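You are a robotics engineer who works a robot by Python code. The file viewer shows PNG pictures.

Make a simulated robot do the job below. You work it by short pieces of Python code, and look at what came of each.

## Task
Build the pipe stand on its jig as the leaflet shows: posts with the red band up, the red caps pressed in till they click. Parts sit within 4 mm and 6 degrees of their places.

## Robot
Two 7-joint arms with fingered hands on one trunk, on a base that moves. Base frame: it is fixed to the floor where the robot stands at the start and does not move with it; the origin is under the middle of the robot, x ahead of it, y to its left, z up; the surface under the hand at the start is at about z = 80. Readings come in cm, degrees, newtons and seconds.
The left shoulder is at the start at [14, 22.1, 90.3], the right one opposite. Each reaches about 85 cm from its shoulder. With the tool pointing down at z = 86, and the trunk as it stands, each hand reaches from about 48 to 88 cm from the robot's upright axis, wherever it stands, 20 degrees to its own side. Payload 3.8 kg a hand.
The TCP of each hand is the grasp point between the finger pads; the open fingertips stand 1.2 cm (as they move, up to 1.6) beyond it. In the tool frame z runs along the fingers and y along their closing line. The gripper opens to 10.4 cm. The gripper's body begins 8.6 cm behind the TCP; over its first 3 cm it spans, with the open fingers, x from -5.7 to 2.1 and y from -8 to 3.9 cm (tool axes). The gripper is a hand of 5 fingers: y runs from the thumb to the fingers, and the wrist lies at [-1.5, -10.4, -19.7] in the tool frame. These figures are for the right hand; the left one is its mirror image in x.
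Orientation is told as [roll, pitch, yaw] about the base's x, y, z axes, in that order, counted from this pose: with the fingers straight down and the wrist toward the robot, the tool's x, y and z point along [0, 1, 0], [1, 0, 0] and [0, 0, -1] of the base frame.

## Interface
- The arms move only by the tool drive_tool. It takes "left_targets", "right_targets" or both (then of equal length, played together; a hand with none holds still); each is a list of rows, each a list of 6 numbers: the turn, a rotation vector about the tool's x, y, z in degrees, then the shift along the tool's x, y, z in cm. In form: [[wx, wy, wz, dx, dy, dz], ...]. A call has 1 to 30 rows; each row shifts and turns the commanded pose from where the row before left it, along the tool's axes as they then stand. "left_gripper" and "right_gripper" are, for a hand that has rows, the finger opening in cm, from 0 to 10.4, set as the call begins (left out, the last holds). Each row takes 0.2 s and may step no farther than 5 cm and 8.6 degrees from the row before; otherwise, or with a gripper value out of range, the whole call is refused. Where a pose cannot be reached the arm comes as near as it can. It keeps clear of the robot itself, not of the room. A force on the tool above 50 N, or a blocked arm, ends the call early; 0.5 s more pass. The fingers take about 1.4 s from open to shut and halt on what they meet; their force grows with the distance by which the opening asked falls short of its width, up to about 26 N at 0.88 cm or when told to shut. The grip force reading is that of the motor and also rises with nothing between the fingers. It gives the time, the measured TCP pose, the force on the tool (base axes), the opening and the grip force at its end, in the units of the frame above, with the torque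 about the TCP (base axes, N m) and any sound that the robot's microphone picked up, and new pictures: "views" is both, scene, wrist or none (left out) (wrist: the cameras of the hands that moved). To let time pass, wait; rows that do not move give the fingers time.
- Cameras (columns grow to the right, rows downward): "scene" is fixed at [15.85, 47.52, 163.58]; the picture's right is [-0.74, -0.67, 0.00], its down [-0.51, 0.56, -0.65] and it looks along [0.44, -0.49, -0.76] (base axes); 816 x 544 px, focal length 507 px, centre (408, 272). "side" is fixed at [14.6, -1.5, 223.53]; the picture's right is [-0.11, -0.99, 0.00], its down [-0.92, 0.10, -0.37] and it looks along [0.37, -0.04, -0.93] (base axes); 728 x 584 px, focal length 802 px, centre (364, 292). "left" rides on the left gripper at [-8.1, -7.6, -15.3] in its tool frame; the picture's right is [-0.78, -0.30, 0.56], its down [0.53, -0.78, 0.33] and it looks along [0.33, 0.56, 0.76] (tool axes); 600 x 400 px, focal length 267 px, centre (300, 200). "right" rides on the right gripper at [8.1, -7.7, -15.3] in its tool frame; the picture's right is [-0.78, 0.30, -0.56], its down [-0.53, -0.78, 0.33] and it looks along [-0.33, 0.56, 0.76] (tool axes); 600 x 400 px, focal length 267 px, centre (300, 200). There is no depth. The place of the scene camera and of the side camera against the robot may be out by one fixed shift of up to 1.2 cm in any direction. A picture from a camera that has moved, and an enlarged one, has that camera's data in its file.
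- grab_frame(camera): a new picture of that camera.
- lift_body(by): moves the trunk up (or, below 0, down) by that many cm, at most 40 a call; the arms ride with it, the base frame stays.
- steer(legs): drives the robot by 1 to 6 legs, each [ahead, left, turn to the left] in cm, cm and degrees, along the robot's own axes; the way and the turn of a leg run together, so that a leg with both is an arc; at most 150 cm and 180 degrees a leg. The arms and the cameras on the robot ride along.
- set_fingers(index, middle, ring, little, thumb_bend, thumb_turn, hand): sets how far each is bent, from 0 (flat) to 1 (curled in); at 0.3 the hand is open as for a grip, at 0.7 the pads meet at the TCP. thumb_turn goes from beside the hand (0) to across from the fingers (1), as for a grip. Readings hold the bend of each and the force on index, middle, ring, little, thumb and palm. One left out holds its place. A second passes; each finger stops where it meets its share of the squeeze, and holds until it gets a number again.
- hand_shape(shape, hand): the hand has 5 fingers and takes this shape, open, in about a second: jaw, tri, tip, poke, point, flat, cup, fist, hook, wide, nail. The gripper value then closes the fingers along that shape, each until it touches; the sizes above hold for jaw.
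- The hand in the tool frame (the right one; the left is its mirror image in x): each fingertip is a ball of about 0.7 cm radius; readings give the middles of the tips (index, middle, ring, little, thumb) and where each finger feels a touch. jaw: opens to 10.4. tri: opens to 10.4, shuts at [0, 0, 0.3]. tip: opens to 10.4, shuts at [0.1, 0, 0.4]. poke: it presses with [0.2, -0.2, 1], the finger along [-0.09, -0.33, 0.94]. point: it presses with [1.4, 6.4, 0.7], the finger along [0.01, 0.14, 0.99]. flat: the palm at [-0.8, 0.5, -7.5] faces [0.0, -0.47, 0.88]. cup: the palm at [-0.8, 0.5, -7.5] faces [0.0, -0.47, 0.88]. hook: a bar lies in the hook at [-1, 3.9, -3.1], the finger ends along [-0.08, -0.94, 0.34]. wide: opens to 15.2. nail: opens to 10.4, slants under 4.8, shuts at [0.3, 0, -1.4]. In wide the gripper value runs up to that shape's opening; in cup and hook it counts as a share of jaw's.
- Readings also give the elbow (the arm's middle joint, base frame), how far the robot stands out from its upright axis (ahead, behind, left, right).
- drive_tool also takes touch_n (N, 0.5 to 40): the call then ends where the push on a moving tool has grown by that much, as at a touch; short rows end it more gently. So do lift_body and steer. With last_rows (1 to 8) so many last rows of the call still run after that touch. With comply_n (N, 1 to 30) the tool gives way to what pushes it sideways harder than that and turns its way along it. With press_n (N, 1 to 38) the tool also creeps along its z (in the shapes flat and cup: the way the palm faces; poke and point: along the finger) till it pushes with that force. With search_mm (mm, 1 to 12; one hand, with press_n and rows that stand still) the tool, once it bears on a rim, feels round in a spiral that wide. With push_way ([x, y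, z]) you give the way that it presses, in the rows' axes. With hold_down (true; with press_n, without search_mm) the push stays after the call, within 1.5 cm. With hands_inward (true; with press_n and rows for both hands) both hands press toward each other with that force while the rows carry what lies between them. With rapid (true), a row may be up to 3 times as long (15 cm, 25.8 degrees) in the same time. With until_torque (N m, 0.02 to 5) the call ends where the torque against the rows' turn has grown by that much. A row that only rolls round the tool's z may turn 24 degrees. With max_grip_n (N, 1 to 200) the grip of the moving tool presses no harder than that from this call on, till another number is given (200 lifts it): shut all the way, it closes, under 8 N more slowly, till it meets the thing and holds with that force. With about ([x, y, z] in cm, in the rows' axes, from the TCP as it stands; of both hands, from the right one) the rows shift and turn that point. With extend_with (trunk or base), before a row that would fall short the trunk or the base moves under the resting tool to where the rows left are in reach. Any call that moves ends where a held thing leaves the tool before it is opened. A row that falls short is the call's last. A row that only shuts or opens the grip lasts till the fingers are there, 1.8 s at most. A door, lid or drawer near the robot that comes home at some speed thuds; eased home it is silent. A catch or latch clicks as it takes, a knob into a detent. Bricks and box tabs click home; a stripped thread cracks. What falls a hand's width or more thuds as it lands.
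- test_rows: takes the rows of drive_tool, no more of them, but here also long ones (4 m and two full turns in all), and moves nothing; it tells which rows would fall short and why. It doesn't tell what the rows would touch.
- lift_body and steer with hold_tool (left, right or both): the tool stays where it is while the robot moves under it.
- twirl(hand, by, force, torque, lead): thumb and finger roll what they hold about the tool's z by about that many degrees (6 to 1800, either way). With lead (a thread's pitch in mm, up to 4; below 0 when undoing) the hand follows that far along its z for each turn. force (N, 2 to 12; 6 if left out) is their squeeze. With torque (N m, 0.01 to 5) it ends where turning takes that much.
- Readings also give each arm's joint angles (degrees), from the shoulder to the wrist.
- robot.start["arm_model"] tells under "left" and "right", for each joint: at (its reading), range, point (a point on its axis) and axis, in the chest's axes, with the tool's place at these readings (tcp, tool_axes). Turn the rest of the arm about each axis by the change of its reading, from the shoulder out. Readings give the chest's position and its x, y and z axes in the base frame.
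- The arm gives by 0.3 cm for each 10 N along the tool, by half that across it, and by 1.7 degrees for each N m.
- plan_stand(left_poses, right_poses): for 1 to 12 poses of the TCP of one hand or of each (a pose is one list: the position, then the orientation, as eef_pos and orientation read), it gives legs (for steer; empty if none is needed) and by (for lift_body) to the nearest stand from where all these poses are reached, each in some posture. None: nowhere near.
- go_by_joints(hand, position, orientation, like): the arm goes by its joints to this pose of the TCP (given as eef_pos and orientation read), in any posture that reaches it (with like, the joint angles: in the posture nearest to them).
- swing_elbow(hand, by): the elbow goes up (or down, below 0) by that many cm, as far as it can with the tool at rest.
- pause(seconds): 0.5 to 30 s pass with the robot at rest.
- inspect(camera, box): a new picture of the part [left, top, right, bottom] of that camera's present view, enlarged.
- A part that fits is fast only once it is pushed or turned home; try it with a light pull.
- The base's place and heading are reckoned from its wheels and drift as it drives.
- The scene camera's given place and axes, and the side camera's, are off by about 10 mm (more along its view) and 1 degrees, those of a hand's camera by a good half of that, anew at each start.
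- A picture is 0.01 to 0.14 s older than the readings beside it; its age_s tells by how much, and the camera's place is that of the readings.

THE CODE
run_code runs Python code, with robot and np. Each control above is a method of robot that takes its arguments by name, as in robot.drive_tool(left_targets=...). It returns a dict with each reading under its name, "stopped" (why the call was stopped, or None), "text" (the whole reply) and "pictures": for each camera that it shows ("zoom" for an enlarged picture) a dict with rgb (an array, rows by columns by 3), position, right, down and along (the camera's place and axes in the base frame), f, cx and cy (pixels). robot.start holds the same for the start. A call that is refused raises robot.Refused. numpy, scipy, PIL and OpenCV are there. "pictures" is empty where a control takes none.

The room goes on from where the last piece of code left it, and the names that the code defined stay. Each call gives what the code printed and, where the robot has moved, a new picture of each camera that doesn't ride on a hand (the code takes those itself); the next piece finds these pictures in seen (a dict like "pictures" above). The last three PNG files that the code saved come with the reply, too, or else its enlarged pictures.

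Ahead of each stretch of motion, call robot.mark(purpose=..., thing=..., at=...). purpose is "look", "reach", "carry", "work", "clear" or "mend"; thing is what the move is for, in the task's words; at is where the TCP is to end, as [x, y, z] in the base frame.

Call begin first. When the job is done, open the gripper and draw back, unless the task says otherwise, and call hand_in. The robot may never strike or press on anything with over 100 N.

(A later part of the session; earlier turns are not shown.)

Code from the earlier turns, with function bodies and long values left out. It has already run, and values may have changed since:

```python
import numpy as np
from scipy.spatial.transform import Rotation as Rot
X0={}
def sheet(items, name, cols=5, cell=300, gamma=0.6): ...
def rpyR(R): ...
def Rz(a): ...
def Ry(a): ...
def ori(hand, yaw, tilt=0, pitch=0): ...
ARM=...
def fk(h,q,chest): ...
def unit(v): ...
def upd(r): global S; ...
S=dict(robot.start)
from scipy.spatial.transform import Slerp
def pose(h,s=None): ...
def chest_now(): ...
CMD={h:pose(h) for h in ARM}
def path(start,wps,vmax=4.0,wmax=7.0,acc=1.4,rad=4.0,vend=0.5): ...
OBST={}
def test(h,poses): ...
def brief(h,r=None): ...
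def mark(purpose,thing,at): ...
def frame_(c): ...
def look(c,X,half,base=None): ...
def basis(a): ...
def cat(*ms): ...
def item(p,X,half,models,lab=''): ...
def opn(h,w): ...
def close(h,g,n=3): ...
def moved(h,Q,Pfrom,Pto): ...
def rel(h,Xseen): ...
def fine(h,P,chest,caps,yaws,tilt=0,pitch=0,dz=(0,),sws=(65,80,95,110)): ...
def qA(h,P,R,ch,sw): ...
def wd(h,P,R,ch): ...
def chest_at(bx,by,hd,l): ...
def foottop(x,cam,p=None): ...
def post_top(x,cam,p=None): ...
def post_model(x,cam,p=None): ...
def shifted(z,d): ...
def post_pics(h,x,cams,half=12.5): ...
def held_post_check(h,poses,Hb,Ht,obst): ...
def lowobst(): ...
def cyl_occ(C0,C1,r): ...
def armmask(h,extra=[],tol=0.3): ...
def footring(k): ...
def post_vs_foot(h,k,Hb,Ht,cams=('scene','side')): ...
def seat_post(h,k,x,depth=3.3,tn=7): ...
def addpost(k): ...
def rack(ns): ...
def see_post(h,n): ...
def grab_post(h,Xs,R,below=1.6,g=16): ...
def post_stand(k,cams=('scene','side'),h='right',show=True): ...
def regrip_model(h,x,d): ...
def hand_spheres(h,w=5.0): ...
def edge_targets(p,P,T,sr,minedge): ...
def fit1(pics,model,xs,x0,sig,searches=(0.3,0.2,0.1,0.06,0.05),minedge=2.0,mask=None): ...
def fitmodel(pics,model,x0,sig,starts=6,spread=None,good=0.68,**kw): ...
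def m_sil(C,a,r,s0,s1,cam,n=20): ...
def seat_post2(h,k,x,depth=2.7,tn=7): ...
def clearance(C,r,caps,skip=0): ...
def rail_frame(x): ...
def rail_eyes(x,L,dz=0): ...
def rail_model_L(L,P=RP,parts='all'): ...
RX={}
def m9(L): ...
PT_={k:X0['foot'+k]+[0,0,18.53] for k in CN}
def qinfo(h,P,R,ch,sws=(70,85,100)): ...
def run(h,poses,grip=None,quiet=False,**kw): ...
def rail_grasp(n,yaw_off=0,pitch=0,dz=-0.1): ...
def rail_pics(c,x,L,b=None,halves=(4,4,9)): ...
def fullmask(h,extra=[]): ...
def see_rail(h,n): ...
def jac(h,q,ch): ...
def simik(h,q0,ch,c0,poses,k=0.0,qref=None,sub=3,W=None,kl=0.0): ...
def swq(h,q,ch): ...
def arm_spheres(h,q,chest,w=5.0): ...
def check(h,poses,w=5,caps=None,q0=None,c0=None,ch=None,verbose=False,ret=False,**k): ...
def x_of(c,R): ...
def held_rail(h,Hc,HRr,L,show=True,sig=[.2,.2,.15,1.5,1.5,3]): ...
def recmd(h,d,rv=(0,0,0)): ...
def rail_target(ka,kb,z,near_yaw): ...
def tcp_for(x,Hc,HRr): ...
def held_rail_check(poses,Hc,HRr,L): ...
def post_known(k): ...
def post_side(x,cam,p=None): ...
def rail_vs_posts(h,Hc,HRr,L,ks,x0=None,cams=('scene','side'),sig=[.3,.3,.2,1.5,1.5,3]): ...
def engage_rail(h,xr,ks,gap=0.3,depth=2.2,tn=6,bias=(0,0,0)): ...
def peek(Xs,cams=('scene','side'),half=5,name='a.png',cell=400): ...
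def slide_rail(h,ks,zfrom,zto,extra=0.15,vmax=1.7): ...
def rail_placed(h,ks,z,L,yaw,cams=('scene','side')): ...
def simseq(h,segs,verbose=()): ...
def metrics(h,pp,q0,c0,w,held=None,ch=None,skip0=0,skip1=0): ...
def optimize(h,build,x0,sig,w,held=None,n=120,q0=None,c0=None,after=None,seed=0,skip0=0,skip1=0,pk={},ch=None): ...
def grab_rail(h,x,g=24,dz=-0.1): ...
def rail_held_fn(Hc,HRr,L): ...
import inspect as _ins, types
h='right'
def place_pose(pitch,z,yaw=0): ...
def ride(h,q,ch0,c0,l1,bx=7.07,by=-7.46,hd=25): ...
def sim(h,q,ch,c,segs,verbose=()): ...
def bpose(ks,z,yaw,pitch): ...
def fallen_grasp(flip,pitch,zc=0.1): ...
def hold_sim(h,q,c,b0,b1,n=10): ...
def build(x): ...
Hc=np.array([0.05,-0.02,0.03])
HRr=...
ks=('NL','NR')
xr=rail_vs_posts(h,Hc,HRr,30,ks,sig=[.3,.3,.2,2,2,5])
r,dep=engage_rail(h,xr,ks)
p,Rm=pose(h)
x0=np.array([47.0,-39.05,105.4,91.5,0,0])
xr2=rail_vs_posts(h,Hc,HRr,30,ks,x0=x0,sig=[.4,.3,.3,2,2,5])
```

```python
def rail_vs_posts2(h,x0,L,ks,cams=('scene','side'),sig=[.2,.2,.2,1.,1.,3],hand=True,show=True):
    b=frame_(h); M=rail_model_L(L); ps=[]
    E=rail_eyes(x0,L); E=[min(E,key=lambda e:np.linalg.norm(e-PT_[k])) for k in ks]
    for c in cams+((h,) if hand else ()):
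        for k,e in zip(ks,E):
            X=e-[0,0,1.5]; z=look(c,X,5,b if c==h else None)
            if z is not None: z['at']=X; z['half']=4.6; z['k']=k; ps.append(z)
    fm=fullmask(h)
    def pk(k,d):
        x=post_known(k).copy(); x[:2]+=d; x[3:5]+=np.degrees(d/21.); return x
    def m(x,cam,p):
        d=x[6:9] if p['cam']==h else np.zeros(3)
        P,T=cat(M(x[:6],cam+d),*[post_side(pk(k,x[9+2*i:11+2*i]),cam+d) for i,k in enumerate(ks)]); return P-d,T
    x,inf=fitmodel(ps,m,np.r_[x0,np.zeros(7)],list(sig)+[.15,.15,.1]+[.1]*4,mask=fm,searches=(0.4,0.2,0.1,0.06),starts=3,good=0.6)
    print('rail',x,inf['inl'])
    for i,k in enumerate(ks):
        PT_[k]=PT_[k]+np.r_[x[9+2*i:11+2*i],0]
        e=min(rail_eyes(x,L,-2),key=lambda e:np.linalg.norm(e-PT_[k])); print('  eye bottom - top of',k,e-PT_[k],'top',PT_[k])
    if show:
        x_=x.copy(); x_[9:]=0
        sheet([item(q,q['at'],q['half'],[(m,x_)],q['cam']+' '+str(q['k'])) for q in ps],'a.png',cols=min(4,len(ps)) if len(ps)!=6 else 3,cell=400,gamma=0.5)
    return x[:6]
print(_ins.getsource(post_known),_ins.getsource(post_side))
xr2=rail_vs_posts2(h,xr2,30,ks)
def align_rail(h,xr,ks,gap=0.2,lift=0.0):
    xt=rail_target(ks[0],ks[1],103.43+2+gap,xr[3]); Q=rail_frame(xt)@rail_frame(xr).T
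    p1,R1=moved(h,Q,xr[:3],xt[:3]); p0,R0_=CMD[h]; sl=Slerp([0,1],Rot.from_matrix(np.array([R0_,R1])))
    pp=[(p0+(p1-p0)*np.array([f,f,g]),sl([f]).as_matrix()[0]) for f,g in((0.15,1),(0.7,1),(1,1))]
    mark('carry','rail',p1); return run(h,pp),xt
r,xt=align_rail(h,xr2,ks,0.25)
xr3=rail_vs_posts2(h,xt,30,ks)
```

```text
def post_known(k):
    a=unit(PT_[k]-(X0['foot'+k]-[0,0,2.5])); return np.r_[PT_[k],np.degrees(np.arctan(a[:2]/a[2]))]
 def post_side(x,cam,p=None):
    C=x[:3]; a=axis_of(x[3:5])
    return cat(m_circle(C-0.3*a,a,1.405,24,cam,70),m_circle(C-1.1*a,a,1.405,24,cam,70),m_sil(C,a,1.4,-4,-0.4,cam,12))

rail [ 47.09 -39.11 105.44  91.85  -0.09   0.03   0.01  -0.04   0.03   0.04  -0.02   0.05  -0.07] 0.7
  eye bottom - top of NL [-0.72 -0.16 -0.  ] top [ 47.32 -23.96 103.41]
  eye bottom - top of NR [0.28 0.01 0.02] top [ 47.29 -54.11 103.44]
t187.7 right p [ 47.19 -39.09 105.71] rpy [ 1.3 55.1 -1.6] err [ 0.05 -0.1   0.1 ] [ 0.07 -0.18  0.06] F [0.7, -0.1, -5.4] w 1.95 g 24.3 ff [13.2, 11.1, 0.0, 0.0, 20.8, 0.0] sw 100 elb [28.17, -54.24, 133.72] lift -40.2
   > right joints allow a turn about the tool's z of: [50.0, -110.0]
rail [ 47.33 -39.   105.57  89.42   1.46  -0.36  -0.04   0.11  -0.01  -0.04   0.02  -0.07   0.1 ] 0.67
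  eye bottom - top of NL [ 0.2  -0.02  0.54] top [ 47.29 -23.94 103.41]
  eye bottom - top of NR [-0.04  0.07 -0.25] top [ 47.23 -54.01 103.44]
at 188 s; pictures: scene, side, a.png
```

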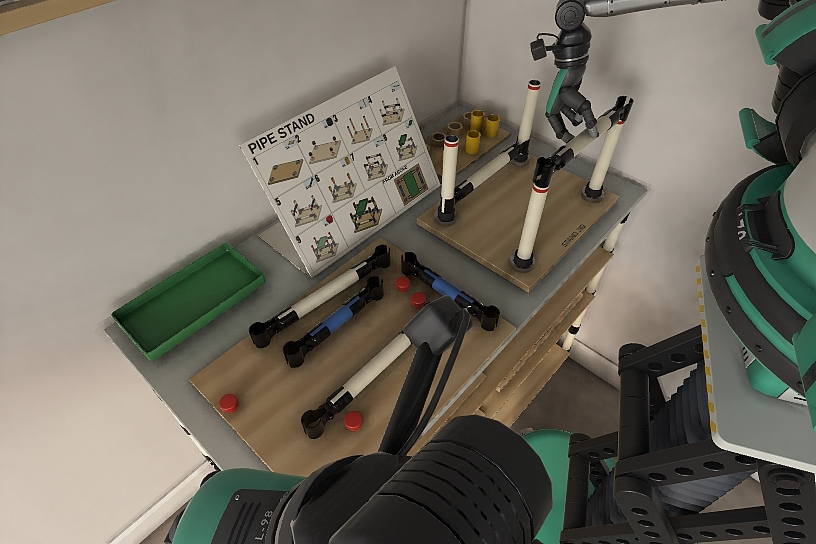

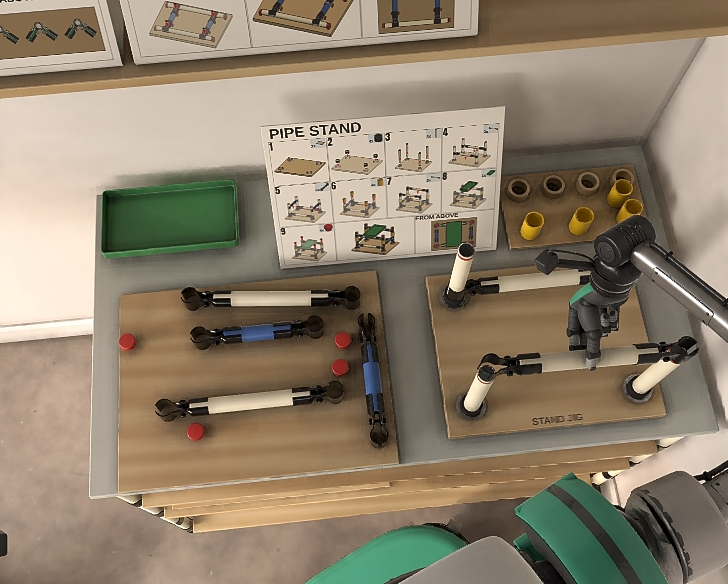

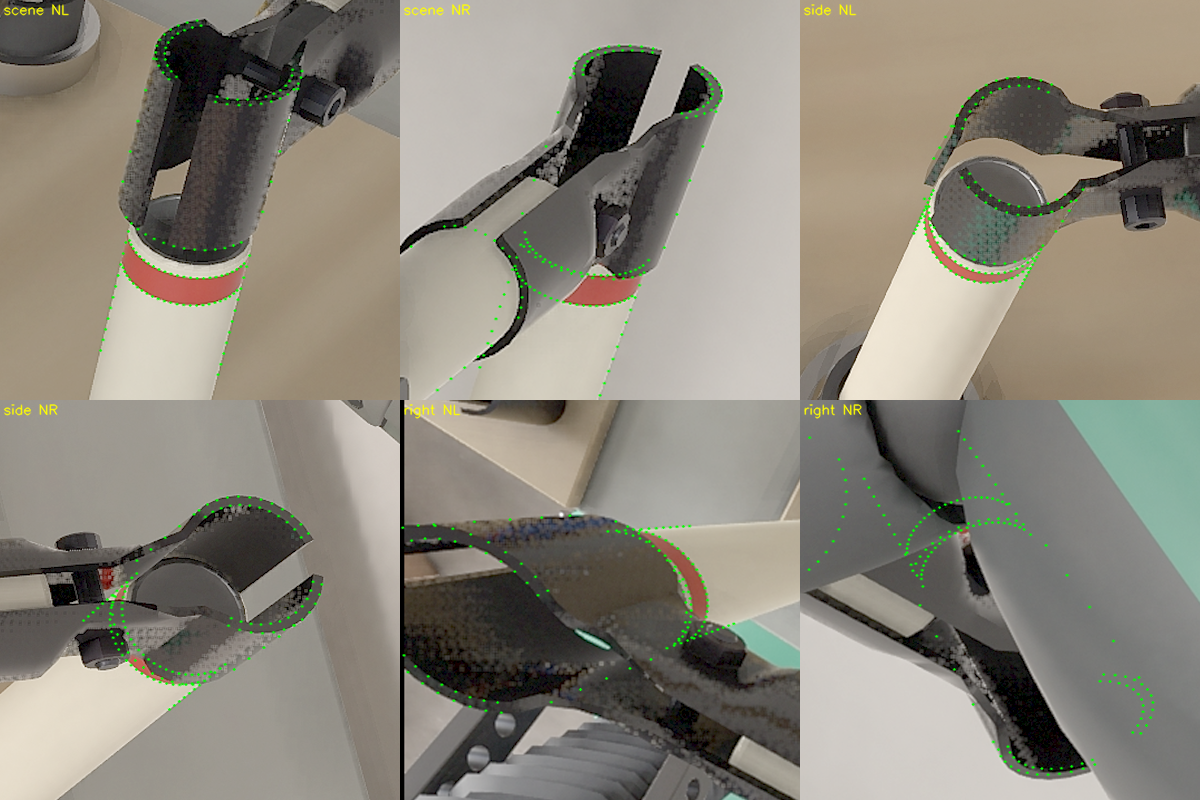

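```python
xt=rail_target('NL','NR',105.4,90); Q=rail_frame(xt)@rail_frame(xr3).T
Qy=Rz(xt[3]-xr3[3])
pa,Ra=moved(h,Qy,xr3[:3],np.r_[xt[:2],xr3[2]]); pb,Rb=moved(h,Q,xr3[:3],np.r_[xt[:2],105.0])
sl=Slerp([0,1],Rot.from_matrix(np.array([Ra,Rb])))
pp=[(pa,Ra),((pa*0.6+pb*0.4),sl([0.5]).as_matrix()[0]),(pb,Rb)]+[(pb-[0,0,dz],Rb) for dz in np.linspace(0.35,1.8,5)]
mark('carry','rail',pp[-1][0]); r=run(h,pp,touch_n=6); print(S['right_ft_torque'],S['right_touch'])
peek([PT_['NL'],PT_['NR']],half=4.5)
```

```text
t189.6 right p [ 47.19 -39.08 103.31] rpy [-1.2 55.6 -3.1] err [ 0.12 -0.11  0.07] [0.13 0.02 0.15] F [-0.8, -1.2, -4.0] w 1.95 g 24.0 ff [13.1, 11.4, 0.0, 0.0, 20.8, 0.1] sw 102 elb [28.9, -54.28, 133.55] lift -40.2
   > right joints allow a turn about the tool's z of: [60.0, -110.0]
[0.03, 0.03, 0.02] [[0.77, 1.24, 0.34], [-0.87, 1.39, 0.29], None, None, [-0.07, -1.39, 0.25]]
at 190 s; pictures: scene, side, a.png
```

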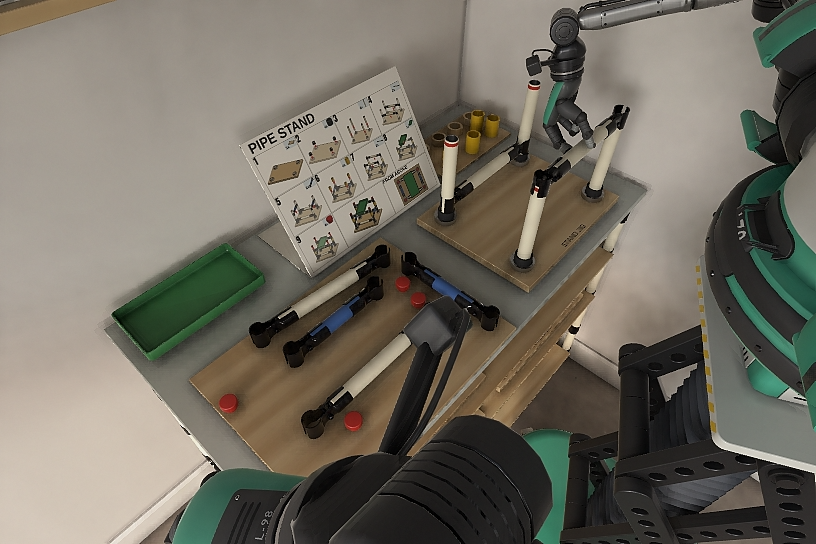

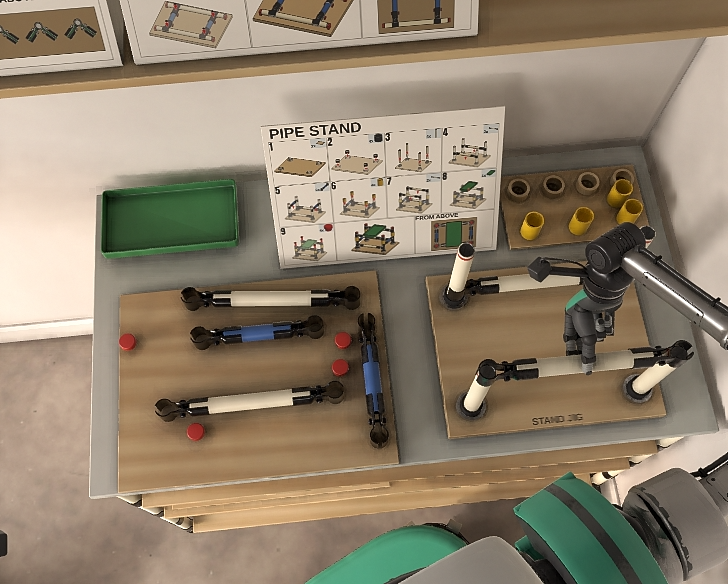

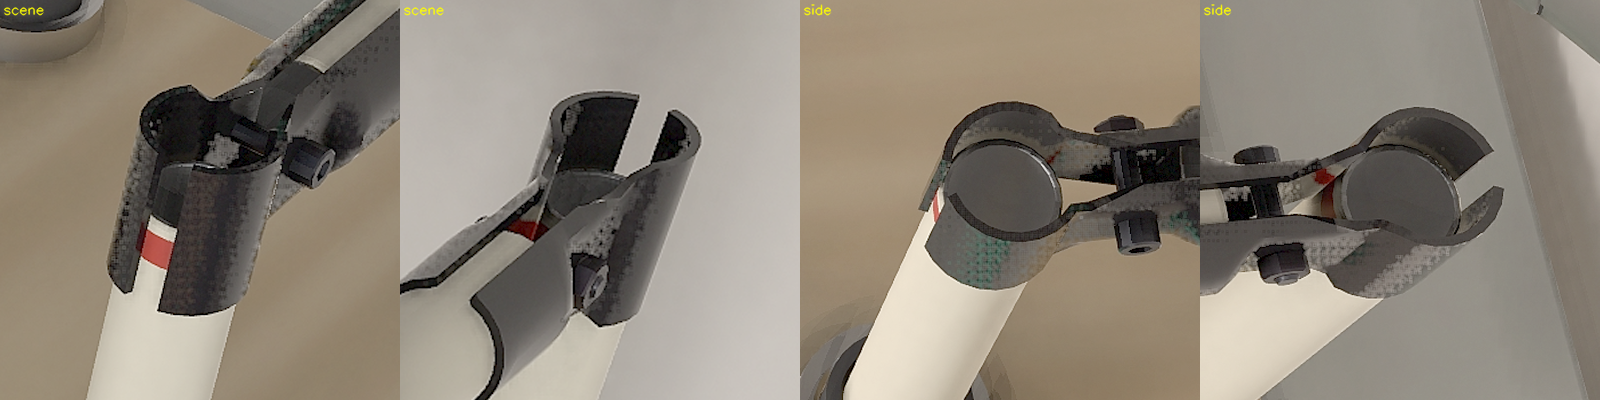

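```python
xr4=rail_vs_posts2(h,rail_target('NL','NR',103.3,90),30,ks,hand=False,show=False)
zf=xr4[2]; d=(sum(X0['foot'+k]-PT_[k] for k in ks)/2*0.9)*[1,1,0]+[0,0,86.9-zf-0.1]
p,R=CMD[h]; Rl=rail_frame(np.r_[xr4[:4],0,0])@rail_frame(xr4).T@R
pp=path(CMD[h],[(p+d*0.15,Rl,1),(p+d,Rl)],vmax=1.6,acc=0.6,vend=0.25); print(len(pp),d,check(h,pp,w=3),test(h,pp))
if abs(xr4[4])<1.5:
    mark('carry','rail',p+d); r=run(h,pp+[pp[-1]]); print(S['right_ft_torque'],S['right_touch'])
    xp=rail_placed(h,ks,86.9,30,90)
```

```text
rail [ 47.3  -39.01 103.24  89.63   0.15   0.11   0.     0.     0.    -0.02  -0.05  -0.02  -0.02] 0.61
  eye bottom - top of NL [ 0.13 -0.02 -2.13] top [ 47.27 -23.99 103.41]
  eye bottom - top of NR [-0.01  0.03 -2.24] top [ 47.21 -54.03 103.44]
12 [  0.     0.02 -16.44] hand (8.7, 'PNR', 8, 'row5') arm (6.9, 'PNL', 22, 'row10') joint (28, 'j6', 'row0') end q [61, 81, -103, 85, 99, -64, 27] sw 119 every row is in reach
t192.3 right p [ 47.21 -38.98  86.92] rpy [-1.2 55.6 -3.1] err [ 0.14 -0.03  0.12] [0.28 0.12 0.15] F [-0.9, -0.4, -1.2] w 1.93 g 23.4 ff [13.1, 10.2, 0.1, 0.0, 21.7, 0.1] sw 119 elb [35.06, -50.49, 128.79] lift -40.2
   > right joints allow a turn about the tool's z of: [110.0, -80.0]
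[-0.06, -0.06, 0.0] [[0.79, 1.3, 0.3], [-0.85, 1.35, 0.33], None, None, [-0.07, -1.34, 0.22]]
placed [ 47.31 -38.89  86.93  89.73  -0.06   0.03] off [ 0.07  0.1   0.03 -0.15 -0.06  0.03] 0.7
at 192 s; pictures: scene, side, a.png
```

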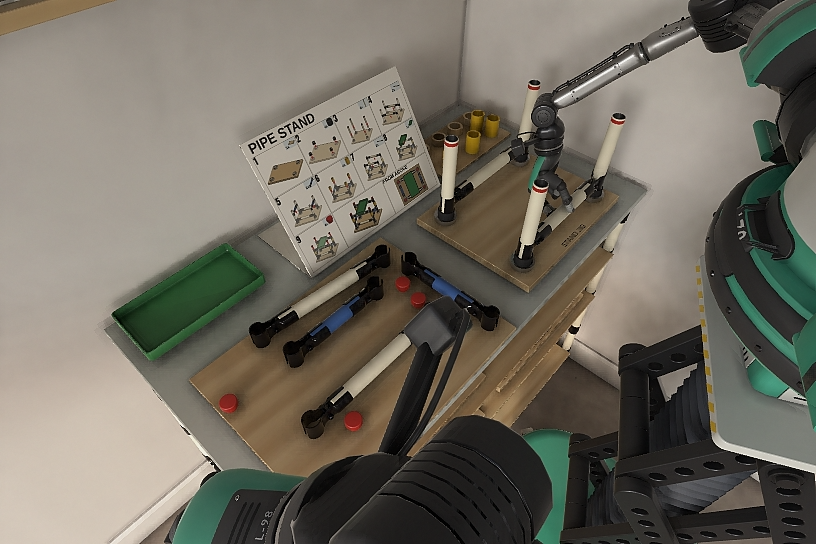

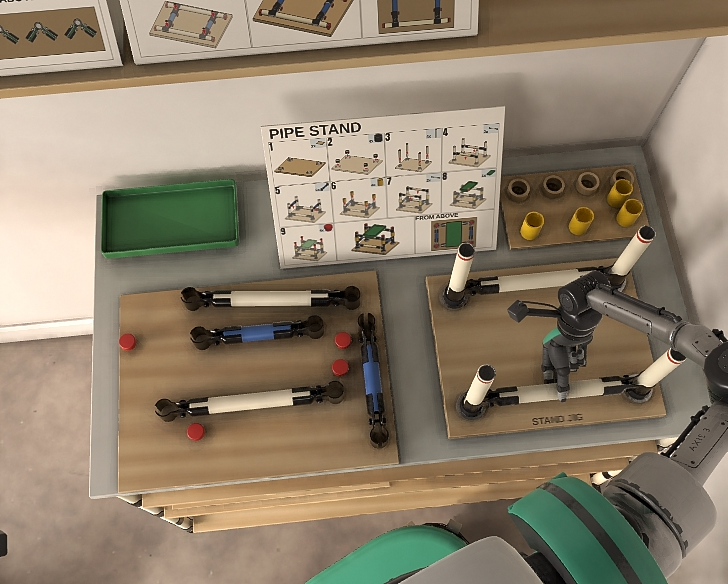

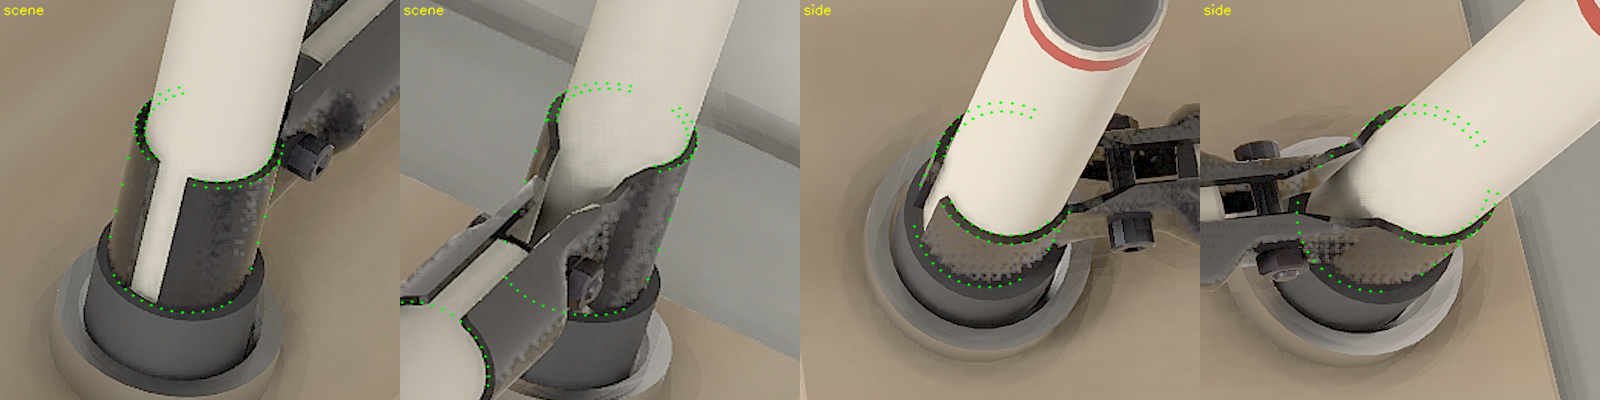

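```python
OBST['railF']=(np.array([68.3,-24.1,86.9]),np.array([68.3,-54.2,86.9]),1.7); OBST['railN']=(np.array([47.3,-24,86.9]),np.array([47.2,-54,86.9]),1.7)
def rail_grasp(n,yaw_off=0,pitch=0,zc=0.08):
    x=RX[n]; R=ori('right',x[3]-90+yaw_off,0,pitch); return x[:3]-R@np.array([0,0.03,zc]),R
p0,R0c=CMD[h]
def plan_B1(pitch,dl=-9.5,n=60):
    P,R=rail_grasp('B1',0,pitch); hov=P+[0,0,4.5-dl]; sl=Slerp([0,1],Rot.from_matrix(np.array([R0c,R])))
    def build(x):
        return [(p0-3.5*R0c[:,2],R0c,2),(np.array([x[0],x[1],x[2]]),Rz(x[4])@sl([np.clip(x[3]/100,0,1)]).as_matrix()[0],8),(np.array([x[5],x[6],x[7]]),sl([np.clip(x[8]/100,0,1)]).as_matrix()[0],8),(hov,R)]
    wps,q=optimize(h,build,[55,-35,100,45,0,58,-15,104,75],[2,2,2,8,5,2,3,2,8],4,n=n,skip0=3)
    q,ch,c=ride(h,q,chest_now(),(hov,R),38+dl); print('after lowering',q.round(),swq(h,q,ch))
    q,c=sim(h,q,ch,c,[('in',[(P,R)],4)])
    Hc=R.T@(RX['B1'][:3]-P); HRr=R.T@rail_frame(RX['B1'])
    P2,R2=tcp_for(rail_target('FR','NR',106.5,0),Hc,HRr); sl2=Slerp([0,1],Rot.from_matrix(np.array([R,R2])))
    def build2(x):
        return [(P+[0,0,5],R,3),(np.array([x[0],x[1],x[2]]),Ry(x[7])@sl2([np.clip(x[3]/100,0,1)]).as_matrix()[0],8),(P2+[x[4],x[5],2.5+abs(x[6])],R2,3),(P2,R2)]
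    w2,q2=optimize(h,build2,[60,-8,109,30,0,5,0.5,0],[2,3,1.5,8,1,2,1,4],3,held=rail_held_fn(Hc,HRr,21),q0=q,c0=c,ch=ch,after=[(P2-[0,0,15.6],R2)],skip1=3,n=n,pk=dict(vmax=3.2))
    return wps,w2,q2,ch,(P2,R2)
res={pt:plan_B1(pt) for pt in (-5,-12)}
```

```text
from 7.8 [4.2, 7.6, 29.0, 99.0] to 7.1 [2.6, 6.6, 36.0, 99.0] None len 71/78 [ 51.8 -33.4  90.   19.3  -3.3  57.9 -11.4  96.9  65.2] q [ 76.  13. -94.  59.  48. -70.  83.] sw 88
after lowering [ 79.  16. -93.  67.  47. -73.  86.] 87.65421109829722
   in 4 hand (9.0, 'table', 0, 'row0') arm (3.0, 'PNL', 27, 'row3') joint (36, 'j2', 'row2') end q [75, 13, -95, 60, 44, -68, 87] sw 87
from 41.7 [7.3, 3.3, 0.0, 3.1] to 11.0 [8.5, 3.3, 5.0, 3.8] [99.0, 4.8, 10.0, 99.0] len 109/103 [ 64.1 -17.5 114.5 -38.4  -0.3  -1.   -0.3   7.7] q [  95.  109.  -85.  106.   60. -107.  106.] sw 86
from 7.6 [3.8, 7.6, 33.0, 99.0] to 6.9 [2.5, 6.6, 33.0, 99.0] None len 69/76 [ 52.  -33.9  91.3  17.1  -0.5  57.6  -9.4  97.5  53.5] q [ 77.  10. -94.  52.  59. -69.  76.] sw 90
after lowering [ 80.  14. -94.  60.  57. -71.  80.] 89.37495455173371
   in 4 hand (9.0, 'table', 0, 'row0') arm (4.2, 'PNL', 27, 'row3') joint (34, 'j2', 'row2') end q [76, 11, -96, 54, 55, -66, 79] sw 89
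from 16.0 [7.2, 4.4, 2.0, 3.1] to 9.9 [5.5, 4.4, 6.0, 2.5] [99.0, 3.9, 12.0, 99.0] len 99/103 [ 57.  -21.9 104.7   2.5   0.1   2.9   0.   -2.4] q [  97.  110.  -85.  103.   66. -105.  103.] sw 85
at 192 s; pictures: none, as the robot has not moved
```

```python
HM=[3.6]
def metrics(h,pp,q0,c0,w,held=None,ch=None,skip0=0,skip1=0):
    ch=ch or chest_now(); Q=simik(h,q0,ch,c0,pp,sub=2); rng=ARM[h]['rng']; ah=aa=jm=hc=99; pen=0
    for i,q in enumerate(Q):
        C,r=arm_spheres(h,q,ch,w); a=clearance(C[21:],r[21:],OBST)[0]; m=np.minimum(q-rng[:,0],rng[:,1]-q).min(); aa=min(aa,a); jm=min(jm,m)
        pen+=max(0,3.8-a)**2*0.6+max(0,6-m)**2*0.12+max(0,16-q[3])**2*0.1
        if skip0<=i<len(Q)-skip1:
            b=clearance(C[:21],r[:21],OBST,skip=21)[0]; ah=min(ah,b); pen+=max(0,HM[0]-b)**2
            if held: 
                c=held(pp[i]); hc=min(hc,c); pen+=max(0,2.0-c)**2*2
    return pen,(round(ah,1),round(aa,1),round(jm),round(hc,1)),Q[-1]
wpsA,wpsB,q2,chB,PR2=plan_B1(-10,-8,n=80)
pp=path(CMD[h],wpsA); print(check(h,pp,w=4,verbose=True),test(h,pp))
```

```text
from 7.7 [3.9, 7.6, 32.0, 99.0] to 7.3 [3.5, 7.5, 31.0, 99.0] None len 73/77 [ 53.3 -31.6  93.5  44.3   2.6  57.9 -18.6 103.   79.4] q [ 74.  10. -91.  52.  52. -69.  77.] sw 85
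after lowering [ 76.  13. -90.  59.  50. -71.  80.] 84.91233423034292
   in 4 hand (9.0, 'table', 0, 'row0') arm (4.7, 'PNL', 27, 'row3') joint (32, 'j2', 'row3') end q [72, 10, -92, 51, 49, -65, 79] sw 85
from 13.0 [7.2, 4.8, 4.0, 3.1] to 10.0 [4.1, 4.8, 7.0, 2.0] [99.0, 4.1, 16.0, 99.0] len 100/103 [ 60.8 -22.  107.1  33.7   1.6   5.6   0.1  -5.7] q [  88.  110.  -82.  104.   67. -101.  106.] sw 90
0 [ 48.07 -38.98  87.49] [ 59.  81. -99.  84.  99. -66.  26.] 117 7.8 PNL
1 [ 49.98 -38.56  88.95] [ 61.  80. -98.  83.  98. -68.  26.] 114 7.5 PFL
2 [ 51.18 -36.29  90.52] [ 63.  83. -96.  91.  92. -66.  32.] 111 7.9 PFL
3 [ 52.28 -33.77  92.14] [ 65.  85. -95.  98.  86. -64.  39.] 107 8.0 PNL
4 [ 53.48 -30.81  94.14] [ 67.  86. -94. 105.  79. -63.  46.] 104 9.1 PNL
5 [ 54.6  -27.84  96.26] [ 69.  85. -92. 109.  75. -65.  53.] 100 9.9 PNL
6 [ 55.65 -24.89  98.42] [ 71.  83. -90. 112.  71. -67.  58.] 97 10.9 PNL
7 [ 56.71 -21.76 100.3 ] [ 73.  79. -89. 113.  68. -70.  64.] 95 12.4 PNL
8 [ 57.76 -18.29 101.43] [ 74.  74. -88. 113.  65. -73.  69.] 92 13.8 PNL
9 [ 58.75 -14.63 101.71] [ 75.  68. -88. 111.  62. -74.  73.] 91 15.2 PNL
10 [ 59.64 -10.97 101.17] [ 75.  61. -88. 107.  60. -75.  76.] 90 16.6 PNL
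11 [ 60.47  -7.36 100.29] [ 75.  54. -89. 102.  58. -75.  78.] 89 17.8 PNL
12 [61.3  -3.75 99.41] [ 75.  47. -89.  96.  56. -75.  80.] 88 17.1 PNL
13 [62.13 -0.14 98.53] [ 75.  40. -89.  89.  55. -75.  81.] 87 15.5 PNL
14 [62.96  3.47 97.65] [ 74.  32. -90.  81.  53. -74.  81.] 86 13.9 PNL
15 [63.78  7.04 96.78] [ 74.  24. -90.  72.  52. -73.  80.] 86 12.9 PNL
16 [64.44  9.91 96.09] [ 74.  18. -90.  63.  52. -71.  79.] 85 12.7 PNL
17 [64.88 11.81 95.62] [ 74.  13. -90.  56.  52. -69.  78.] 85 13.1 PNL
18 [65.09 12.75 95.4 ] [ 74.  10. -90.  52.  52. -69.  77.] 85 13.4 PNL
hand (0.1, 'railN', 4, 'row0') arm (7.5, 'PFL', 22, 'row1') joint (30, 'j4', 'row7') end q [74, 10, -90, 52, 52, -69, 77] sw 85 every row is in reach
at 192 s; pictures: scene, side
```

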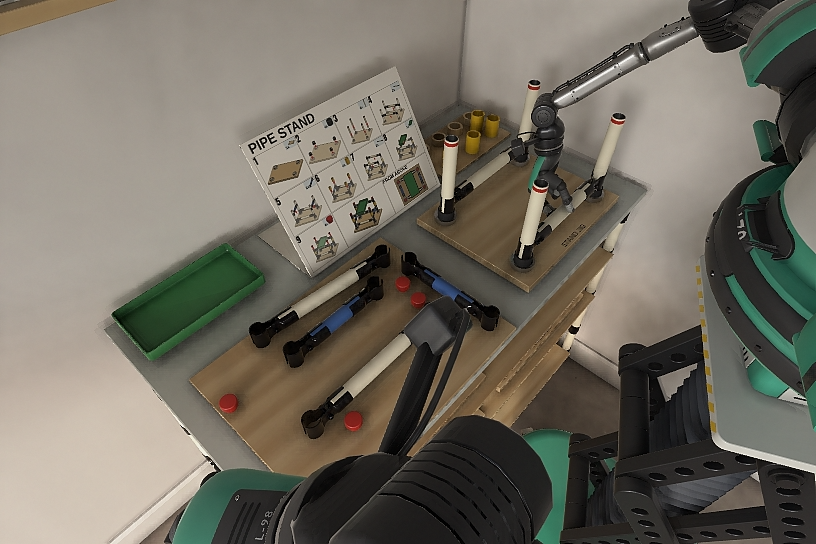

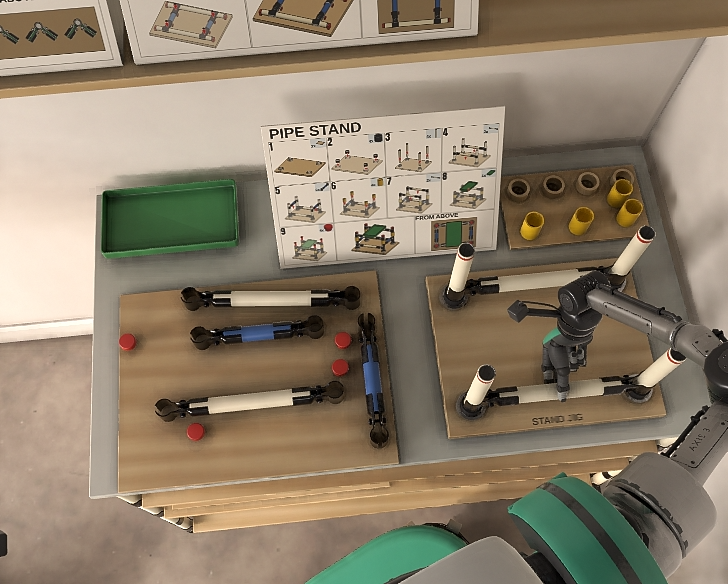

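```python
mark('clear','near lower white rail',CMD[h][0]); opn(h,4.1)
mark('reach','blue rail',wpsA[-1][0]-[0,0,8]); r=run(h,pp)
def lift(dl,hold=None):
    z0={k:pose(k)[0] for k in('left','right')}; a=dict(by=dl); 
    if hold: a['hold_tool']=hold
    r=upd(robot.lift_body(**a))
    for k in('left','right'):
        if hold in(k,'both'): continue
        d=pose(k)[0]-z0[k]; e=pose(k)[0]-(CMD[k][0]+[0,0,dl]); print(k,'moved',d,'err vs. plain ride',e)
        CMD[k]=(CMD[k][0]+[0,0,dl],CMD[k][1]) if np.linalg.norm(e)<0.4 else pose(k)
    brief('right',r); return r
if not r['stopped']:
    lift(-8); x=see_rail(h,'B1')
```

```text
t194.0 right p [ 47.18 -38.71  86.88] rpy [-1.2 55.6 -3.1] err [0.11 0.24 0.08] [0.28 0.12 0.15] F [0.7, 0.0, -0.8] w 4.1 g 0.0 ff [0.1, 0.0, 0.1, 0.1, 0.1, 0.1] sw 119 elb [35.06, -50.49, 128.79] lift -40.2
   > right joints allow a turn about the tool's z of: [110.0, -80.0]
t198.4 right p [64.96 12.79 95.56] rpy [ 0.1 10.2  0. ] err [-0.13  0.04  0.16] [0.1  0.2  0.34] F [-0.1, -0.4, 0.4] w 4.1 g 0.1 ff [0.1, 0.1, 0.0, 0.0, 0.1, 0.0] sw 87 elb [44.0, -17.32, 124.77] lift -40.2
   > right joints allow a turn about the tool's z of: [20.0, -80.0]
left moved [ 0.03  0.03 -7.99] err vs. plain ride [-0.04 -0.04  0.1 ]
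right moved [ 0.17  0.11 -7.74] err vs. plain ride [0.04 0.15 0.42]
t199.9 right p [65.13 12.9  87.82] rpy [ 0.1 10.1 -0. ] err [0. 0. 0.] [0. 0. 0.] F [0.0, 0.7, -0.8] w 4.1 g 0.0 ff [0.1, 0.1, 0.0, 0.1, 0.0, 0.0] sw 46 elb [41.36, -17.16, 108.98] lift -32.2
[65.14 12.63 82.83 89.65  0.01  0.08] [ 0.03 -0.11  0.02  0.01  0.01  0.05] {'inl': 0.69, 'n': 206, 'sd': array([0.01, 0.01, 0.02, 0.07, 0.05, 0.09])}
at 200 s; pictures: scene, side, a.png
```

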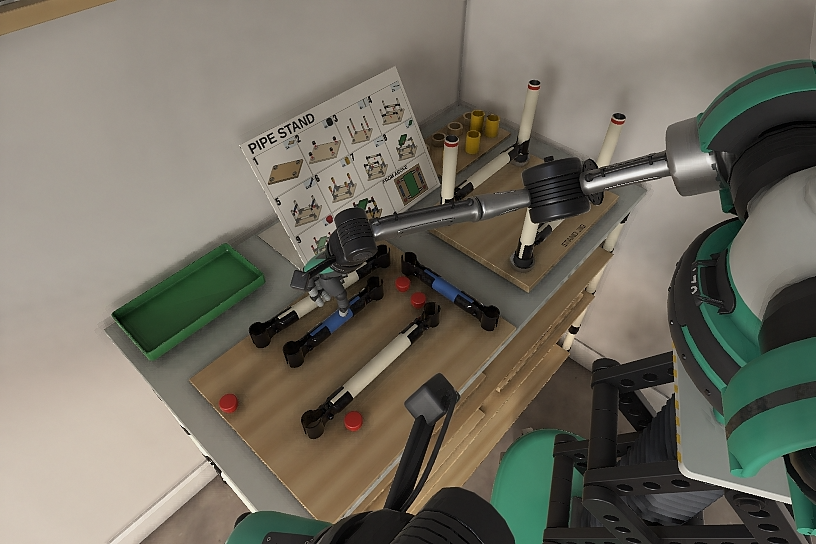

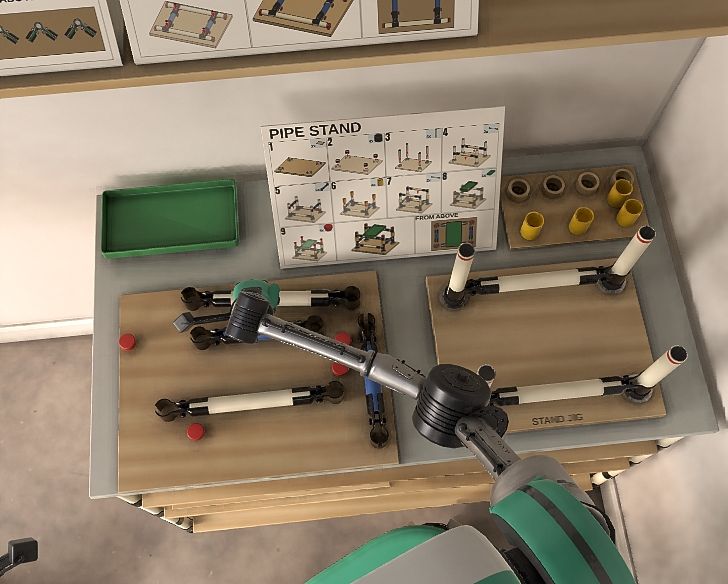

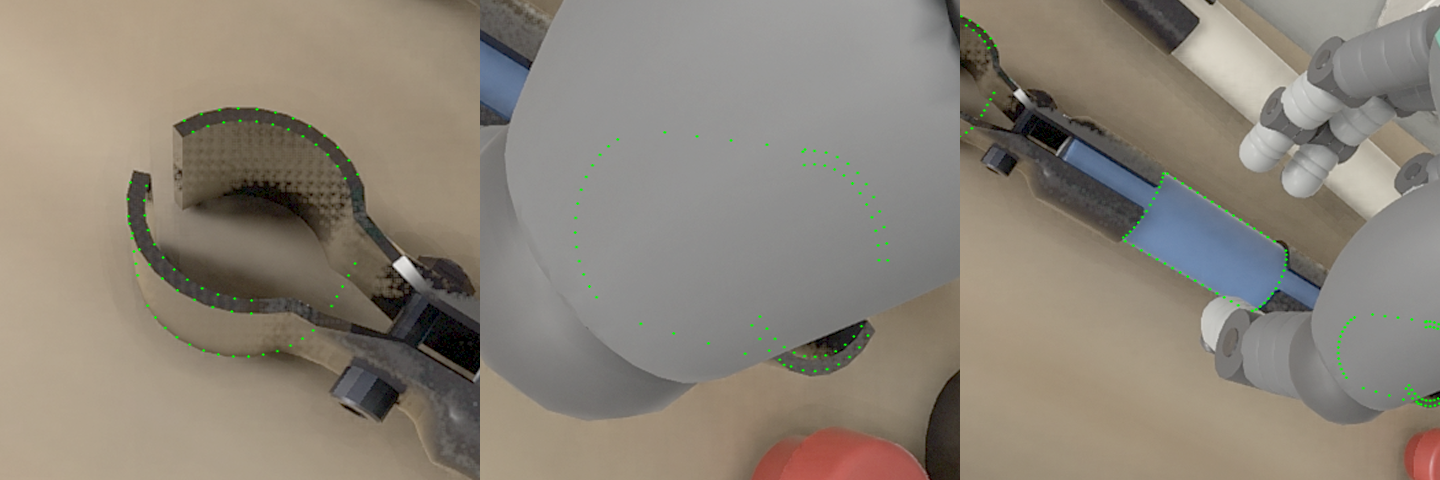

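```python
q=np.array(S['right_joint angles']); C,rr=arm_spheres(h,q,chest_now(),4); print(q,clearance(C[21:],rr[21:],OBST))
its=[]
for k in ('NL','NR','FL','FR'):
    t,it=post_stand(k); its+=it; print('   vs stored',t-PT_[k])
sheet(its,'a.png',cols=4,cell=330,gamma=0.55)
xB=x.copy(); P,R=rail_grasp('B1',0,-10)
for sw in (46,60,70,80,90): 
    q_=qA(h,CMD[h][0],CMD[h][1],chest_now(),sw); print(sw,fk(h,q_,chest_now())[2][3].round(1),qinfo(h,P,R,chest_now(),(sw,)))
```

```text
[ 56.9   6.6 -53.1  58.2  19.5 -81.3  64.2] (np.float64(3.4468203695563155), 'PNL', 5)
NL top [ 47.3  -23.96 103.29] off [ 0.   0.  18.4] 0.0
   vs stored [ 0.03  0.02 -0.12]
NR top [ 47.22 -53.95 103.44] off [ 0.03  0.07 18.55] 0.66
   vs stored [0.   0.08 0.01]
FL top [ 68.24 -24.08 103.43] off [-0.12  0.07 18.53] 0.73
   vs stored [-0.14 -0.08 -0.  ]
FR top [ 68.11 -54.1  103.45] off [-0.11  0.1  18.57] 0.72
   vs stored [-0.2   0.01  0.01]
46 [ 41.7 -17.  109.2] D58 27(j2) 4
60 [ 43.4 -17.9 111.5] D58 30(j2) 4
70 [ 44.5 -18.2 113.4] D58 31(j2) 4
80 [ 45.3 -18.2 115.4] D58 32(j2) 4
90 [ 45.8 -17.9 117.5] D58 32(j2) 4
at 200 s; pictures: a.png
```

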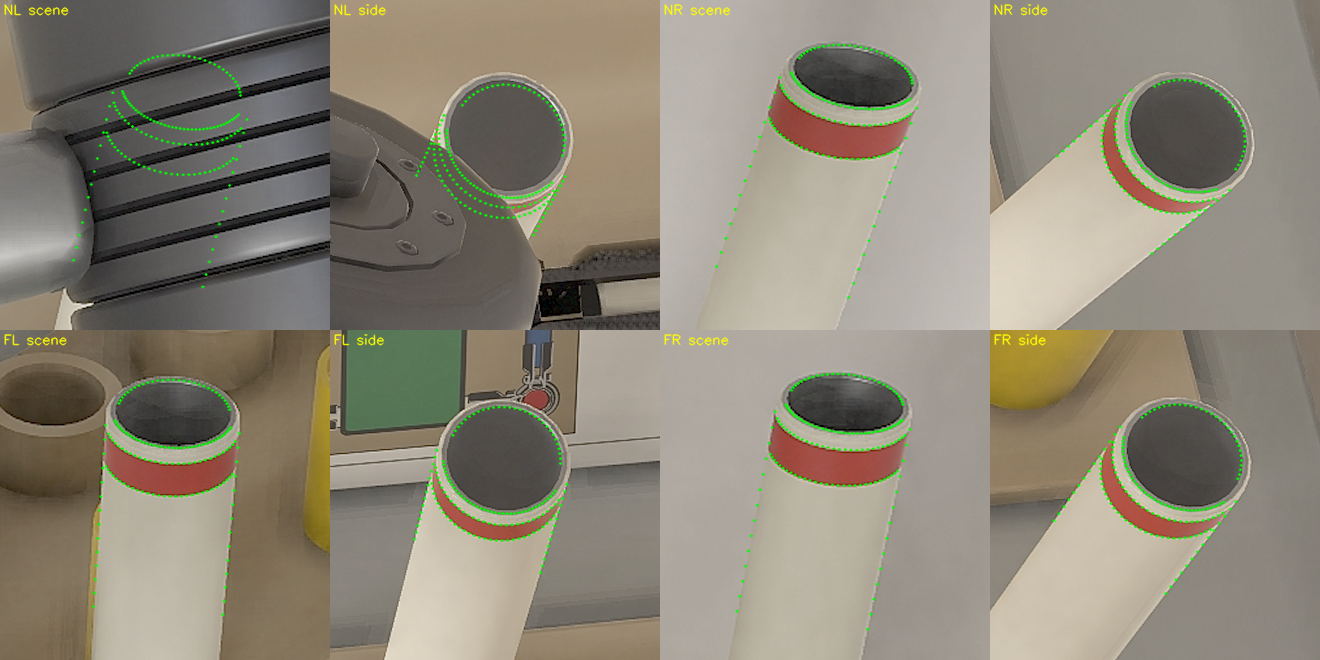

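```python
PT_['NR']=np.array([47.22,-53.97,103.44]); PT_['FL']=np.array([68.24,-24.08,103.43]); PT_['FR']=np.array([68.11,-54.1,103.45]); PT_['NL']=np.array([47.3,-23.92,103.42])
Hc=R.T@(RX['B1'][:3]-P); HRr=R.T@rail_frame(RX['B1'])
P2,R2=tcp_for(rail_target('FR','NR',106.5,0),Hc,HRr); sl2=Slerp([0,1],Rot.from_matrix(np.array([R,R2])))
def build2(x):
    return [(P+[0,0,5],R,3),(np.array([x[0],x[1],x[2]]),Ry(x[7])@sl2([np.clip(x[3]/100,0,1)]).as_matrix()[0],8),(P2+[x[4],x[5],2.5+abs(x[6])],R2,3),(P2,R2)]
for sw in (None,95):
    q0=np.array(S['right_joint angles']) if sw is None else qA(h,CMD[h][0],CMD[h][1],chest_now(),sw)
    q,c=sim(h,q0,chest_now(),CMD[h],[('in',[(P,R)],4)])
    w2,q2=optimize(h,build2,[60.8,-20,108,33,1.,5,0.3,-3],[2,3,1.5,8,1,2,1,4],3,held=rail_held_fn(Hc,HRr,21),q0=q,c0=c,after=[(P2-[0,0,15.6],R2)],skip1=3,n=50,pk=dict(vmax=3.2))
```

```text
in 4 hand (9.0, 'table', 0, 'row0') arm (3.4, 'PNL', 26, 'row0') joint (27, 'j2', 'row2') end q [55, 4, -55, 51, 18, -74, 65] sw 45
from 131.2 [4.8, -0.6, 0.0, 2.5] to 88.4 [4.3, -0.6, 0.0, 2.3] [99.0, 4.0, 28.0, 99.0] len 100/100 [ 61.  -21.3 108.1  33.8   0.3   5.7   0.3   2.6] q [ 37. 120. -50. 104.  85. -82. 112.] sw 117
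   in 4 hand (9.0, 'table', 0, 'row0') arm (5.9, 'PNL', 27, 'row3') joint (32, 'j2', 'row2') end q [77, 9, -102, 51, 57, -62, 82] sw 95
from 12.4 [4.9, 6.2, 3.0, 2.5] to 10.0 [3.4, 6.2, 6.0, 2.4] [99.0, 4.1, 11.0, 99.0] len 100/100 [ 56.6 -35.4 105.6  28.9   1.2   0.7   0.3  -4.8] q [ 102.  110.  -92.  104.   62. -106.  105.] sw 84
at 200 s; pictures: none, as the robot has not moved
```

```python
mark('reach','blue rail',P)
pa=pose(h)[0]; r=upd(robot.swing_elbow(hand=h,by=10)); brief(h,r); pb=pose(h)[0]
CMD[h]=((pa+pb)/2,CMD[h][1]); print(pa,pb,S['right_joint angles'])
x=see_rail(h,'B1')
def grab_rail(h,x,g=24,zc=0.08,wt=0.6):
    # x as seen by the hand camera; wt: share of the relative measurement in the target
    p,Rm=pose(h); dyaw=((x[3]-90-rpyR(CMD[h][1])[2]+90)%180)-90; R=Rz(dyaw)@CMD[h][1]
    tg=wt*rel(h,x[:3])+(1-wt)*x[:3]-R@np.array([0,0.03,zc]); pp=path(CMD[h],[(tg-2.2*unit(R[:,2]+[0,0,-1]),R,1),(tg,R)]); print(dyaw,check(h,pp,w=4))
    r=run(h,pp)
    if r['stopped']: return None,None
    close(h,g); p,Rm=pose(h); print(S[h+'_fingertips'],S[h+'_touch'])
    return Rm.T@(x[:3]-p),Rm.T@rail_frame(x)
Hc,HRr=grab_rail(h,x,wt=1.0); print(Hc)
Hc,HRr=held_rail(h,Hc,HRr,21); print(Hc)
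```

```text
t201.5 right p [65.11 12.76 87.62] rpy [ 0.   9.9 -0.2] err [-0.02 -0.14 -0.2 ] [-0.1  -0.2  -0.18] F [0.4, -0.2, 0.1] w 4.1 g 0.0 ff [0.1, 0.0, 0.0, 0.0, 0.0, 0.0] sw 96 elb [45.54, -17.69, 118.59] lift -32.2
[65.13 12.9  87.82] [65.11 12.76 87.62] [81.5, 12.2, -100.9, 58.1, 59.2, -66.8, 82.4]
[64.98 12.58 82.79 89.73 -0.01  0.07] [-0.13 -0.16 -0.02  0.08 -0.01  0.03] {'inl': 0.7, 'n': 201, 'sd': array([0.01, 0.01, 0.02, 0.07, 0.05, 0.09])}
-0.2742702091344711 hand (9.0, 'table', 0, 'row0') arm (6.0, 'PNL', 27, 'row3') joint (32, 'j2', 'row2') end q [77, 9, -102, 52, 57, -62, 83] sw 96
t202.7 right p [64.86 12.67 82.98] rpy [ 0.1 10.  -0.6] err [-0.12  0.02  0.  ] [-0.   -0.1  -0.33] F [0.7, -0.9, -0.7] w 4.1 g 0.0 ff [0.0, 0.0, 0.0, 0.0, 0.1, 0.0] sw 95 elb [44.53, -16.39, 116.26] lift -32.2
   > right joints allow a turn about the tool's z of: [20.0, -80.0]
t205.2 right p [65.   12.72 82.89] rpy [ 0.2 10.1 -0.7] err [ 0.02  0.07 -0.09] [ 0.1  -0.   -0.44] F [-0.3, -0.6, 0.2] w 1.9 g 24.2 ff [12.4, 10.6, 0.1, 0.1, 22.6, 0.0] sw 95 elb [44.51, -16.46, 115.9] lift -32.2
   > right joints allow a turn about the tool's z of: [20.0, -80.0]
[[0.96, 1.61, 0.47], [-0.74, 1.72, 0.33], [-2.5, -0.43, -6.57], [-3.73, -0.6, -7.0], [-0.01, -2.01, 0.36]] [[0.91, 1.18, 0.32], [-0.89, 1.17, 0.3], None, None, [0.0, -1.5, 0.2]]
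[-0.14  0.    0.1 ]
held [64.8  12.58 82.91 89.9   0.06  0.34] [-0.18  0.    0.11  0.18  0.06  0.28] {'inl': 0.75, 'n': 183, 'sd': array([0.02, 0.01, 0.05, 0.14, 0.31, 0.21])}
[-0.14 -0.2   0.02]
at 205 s; pictures: scene, side, a.png
```

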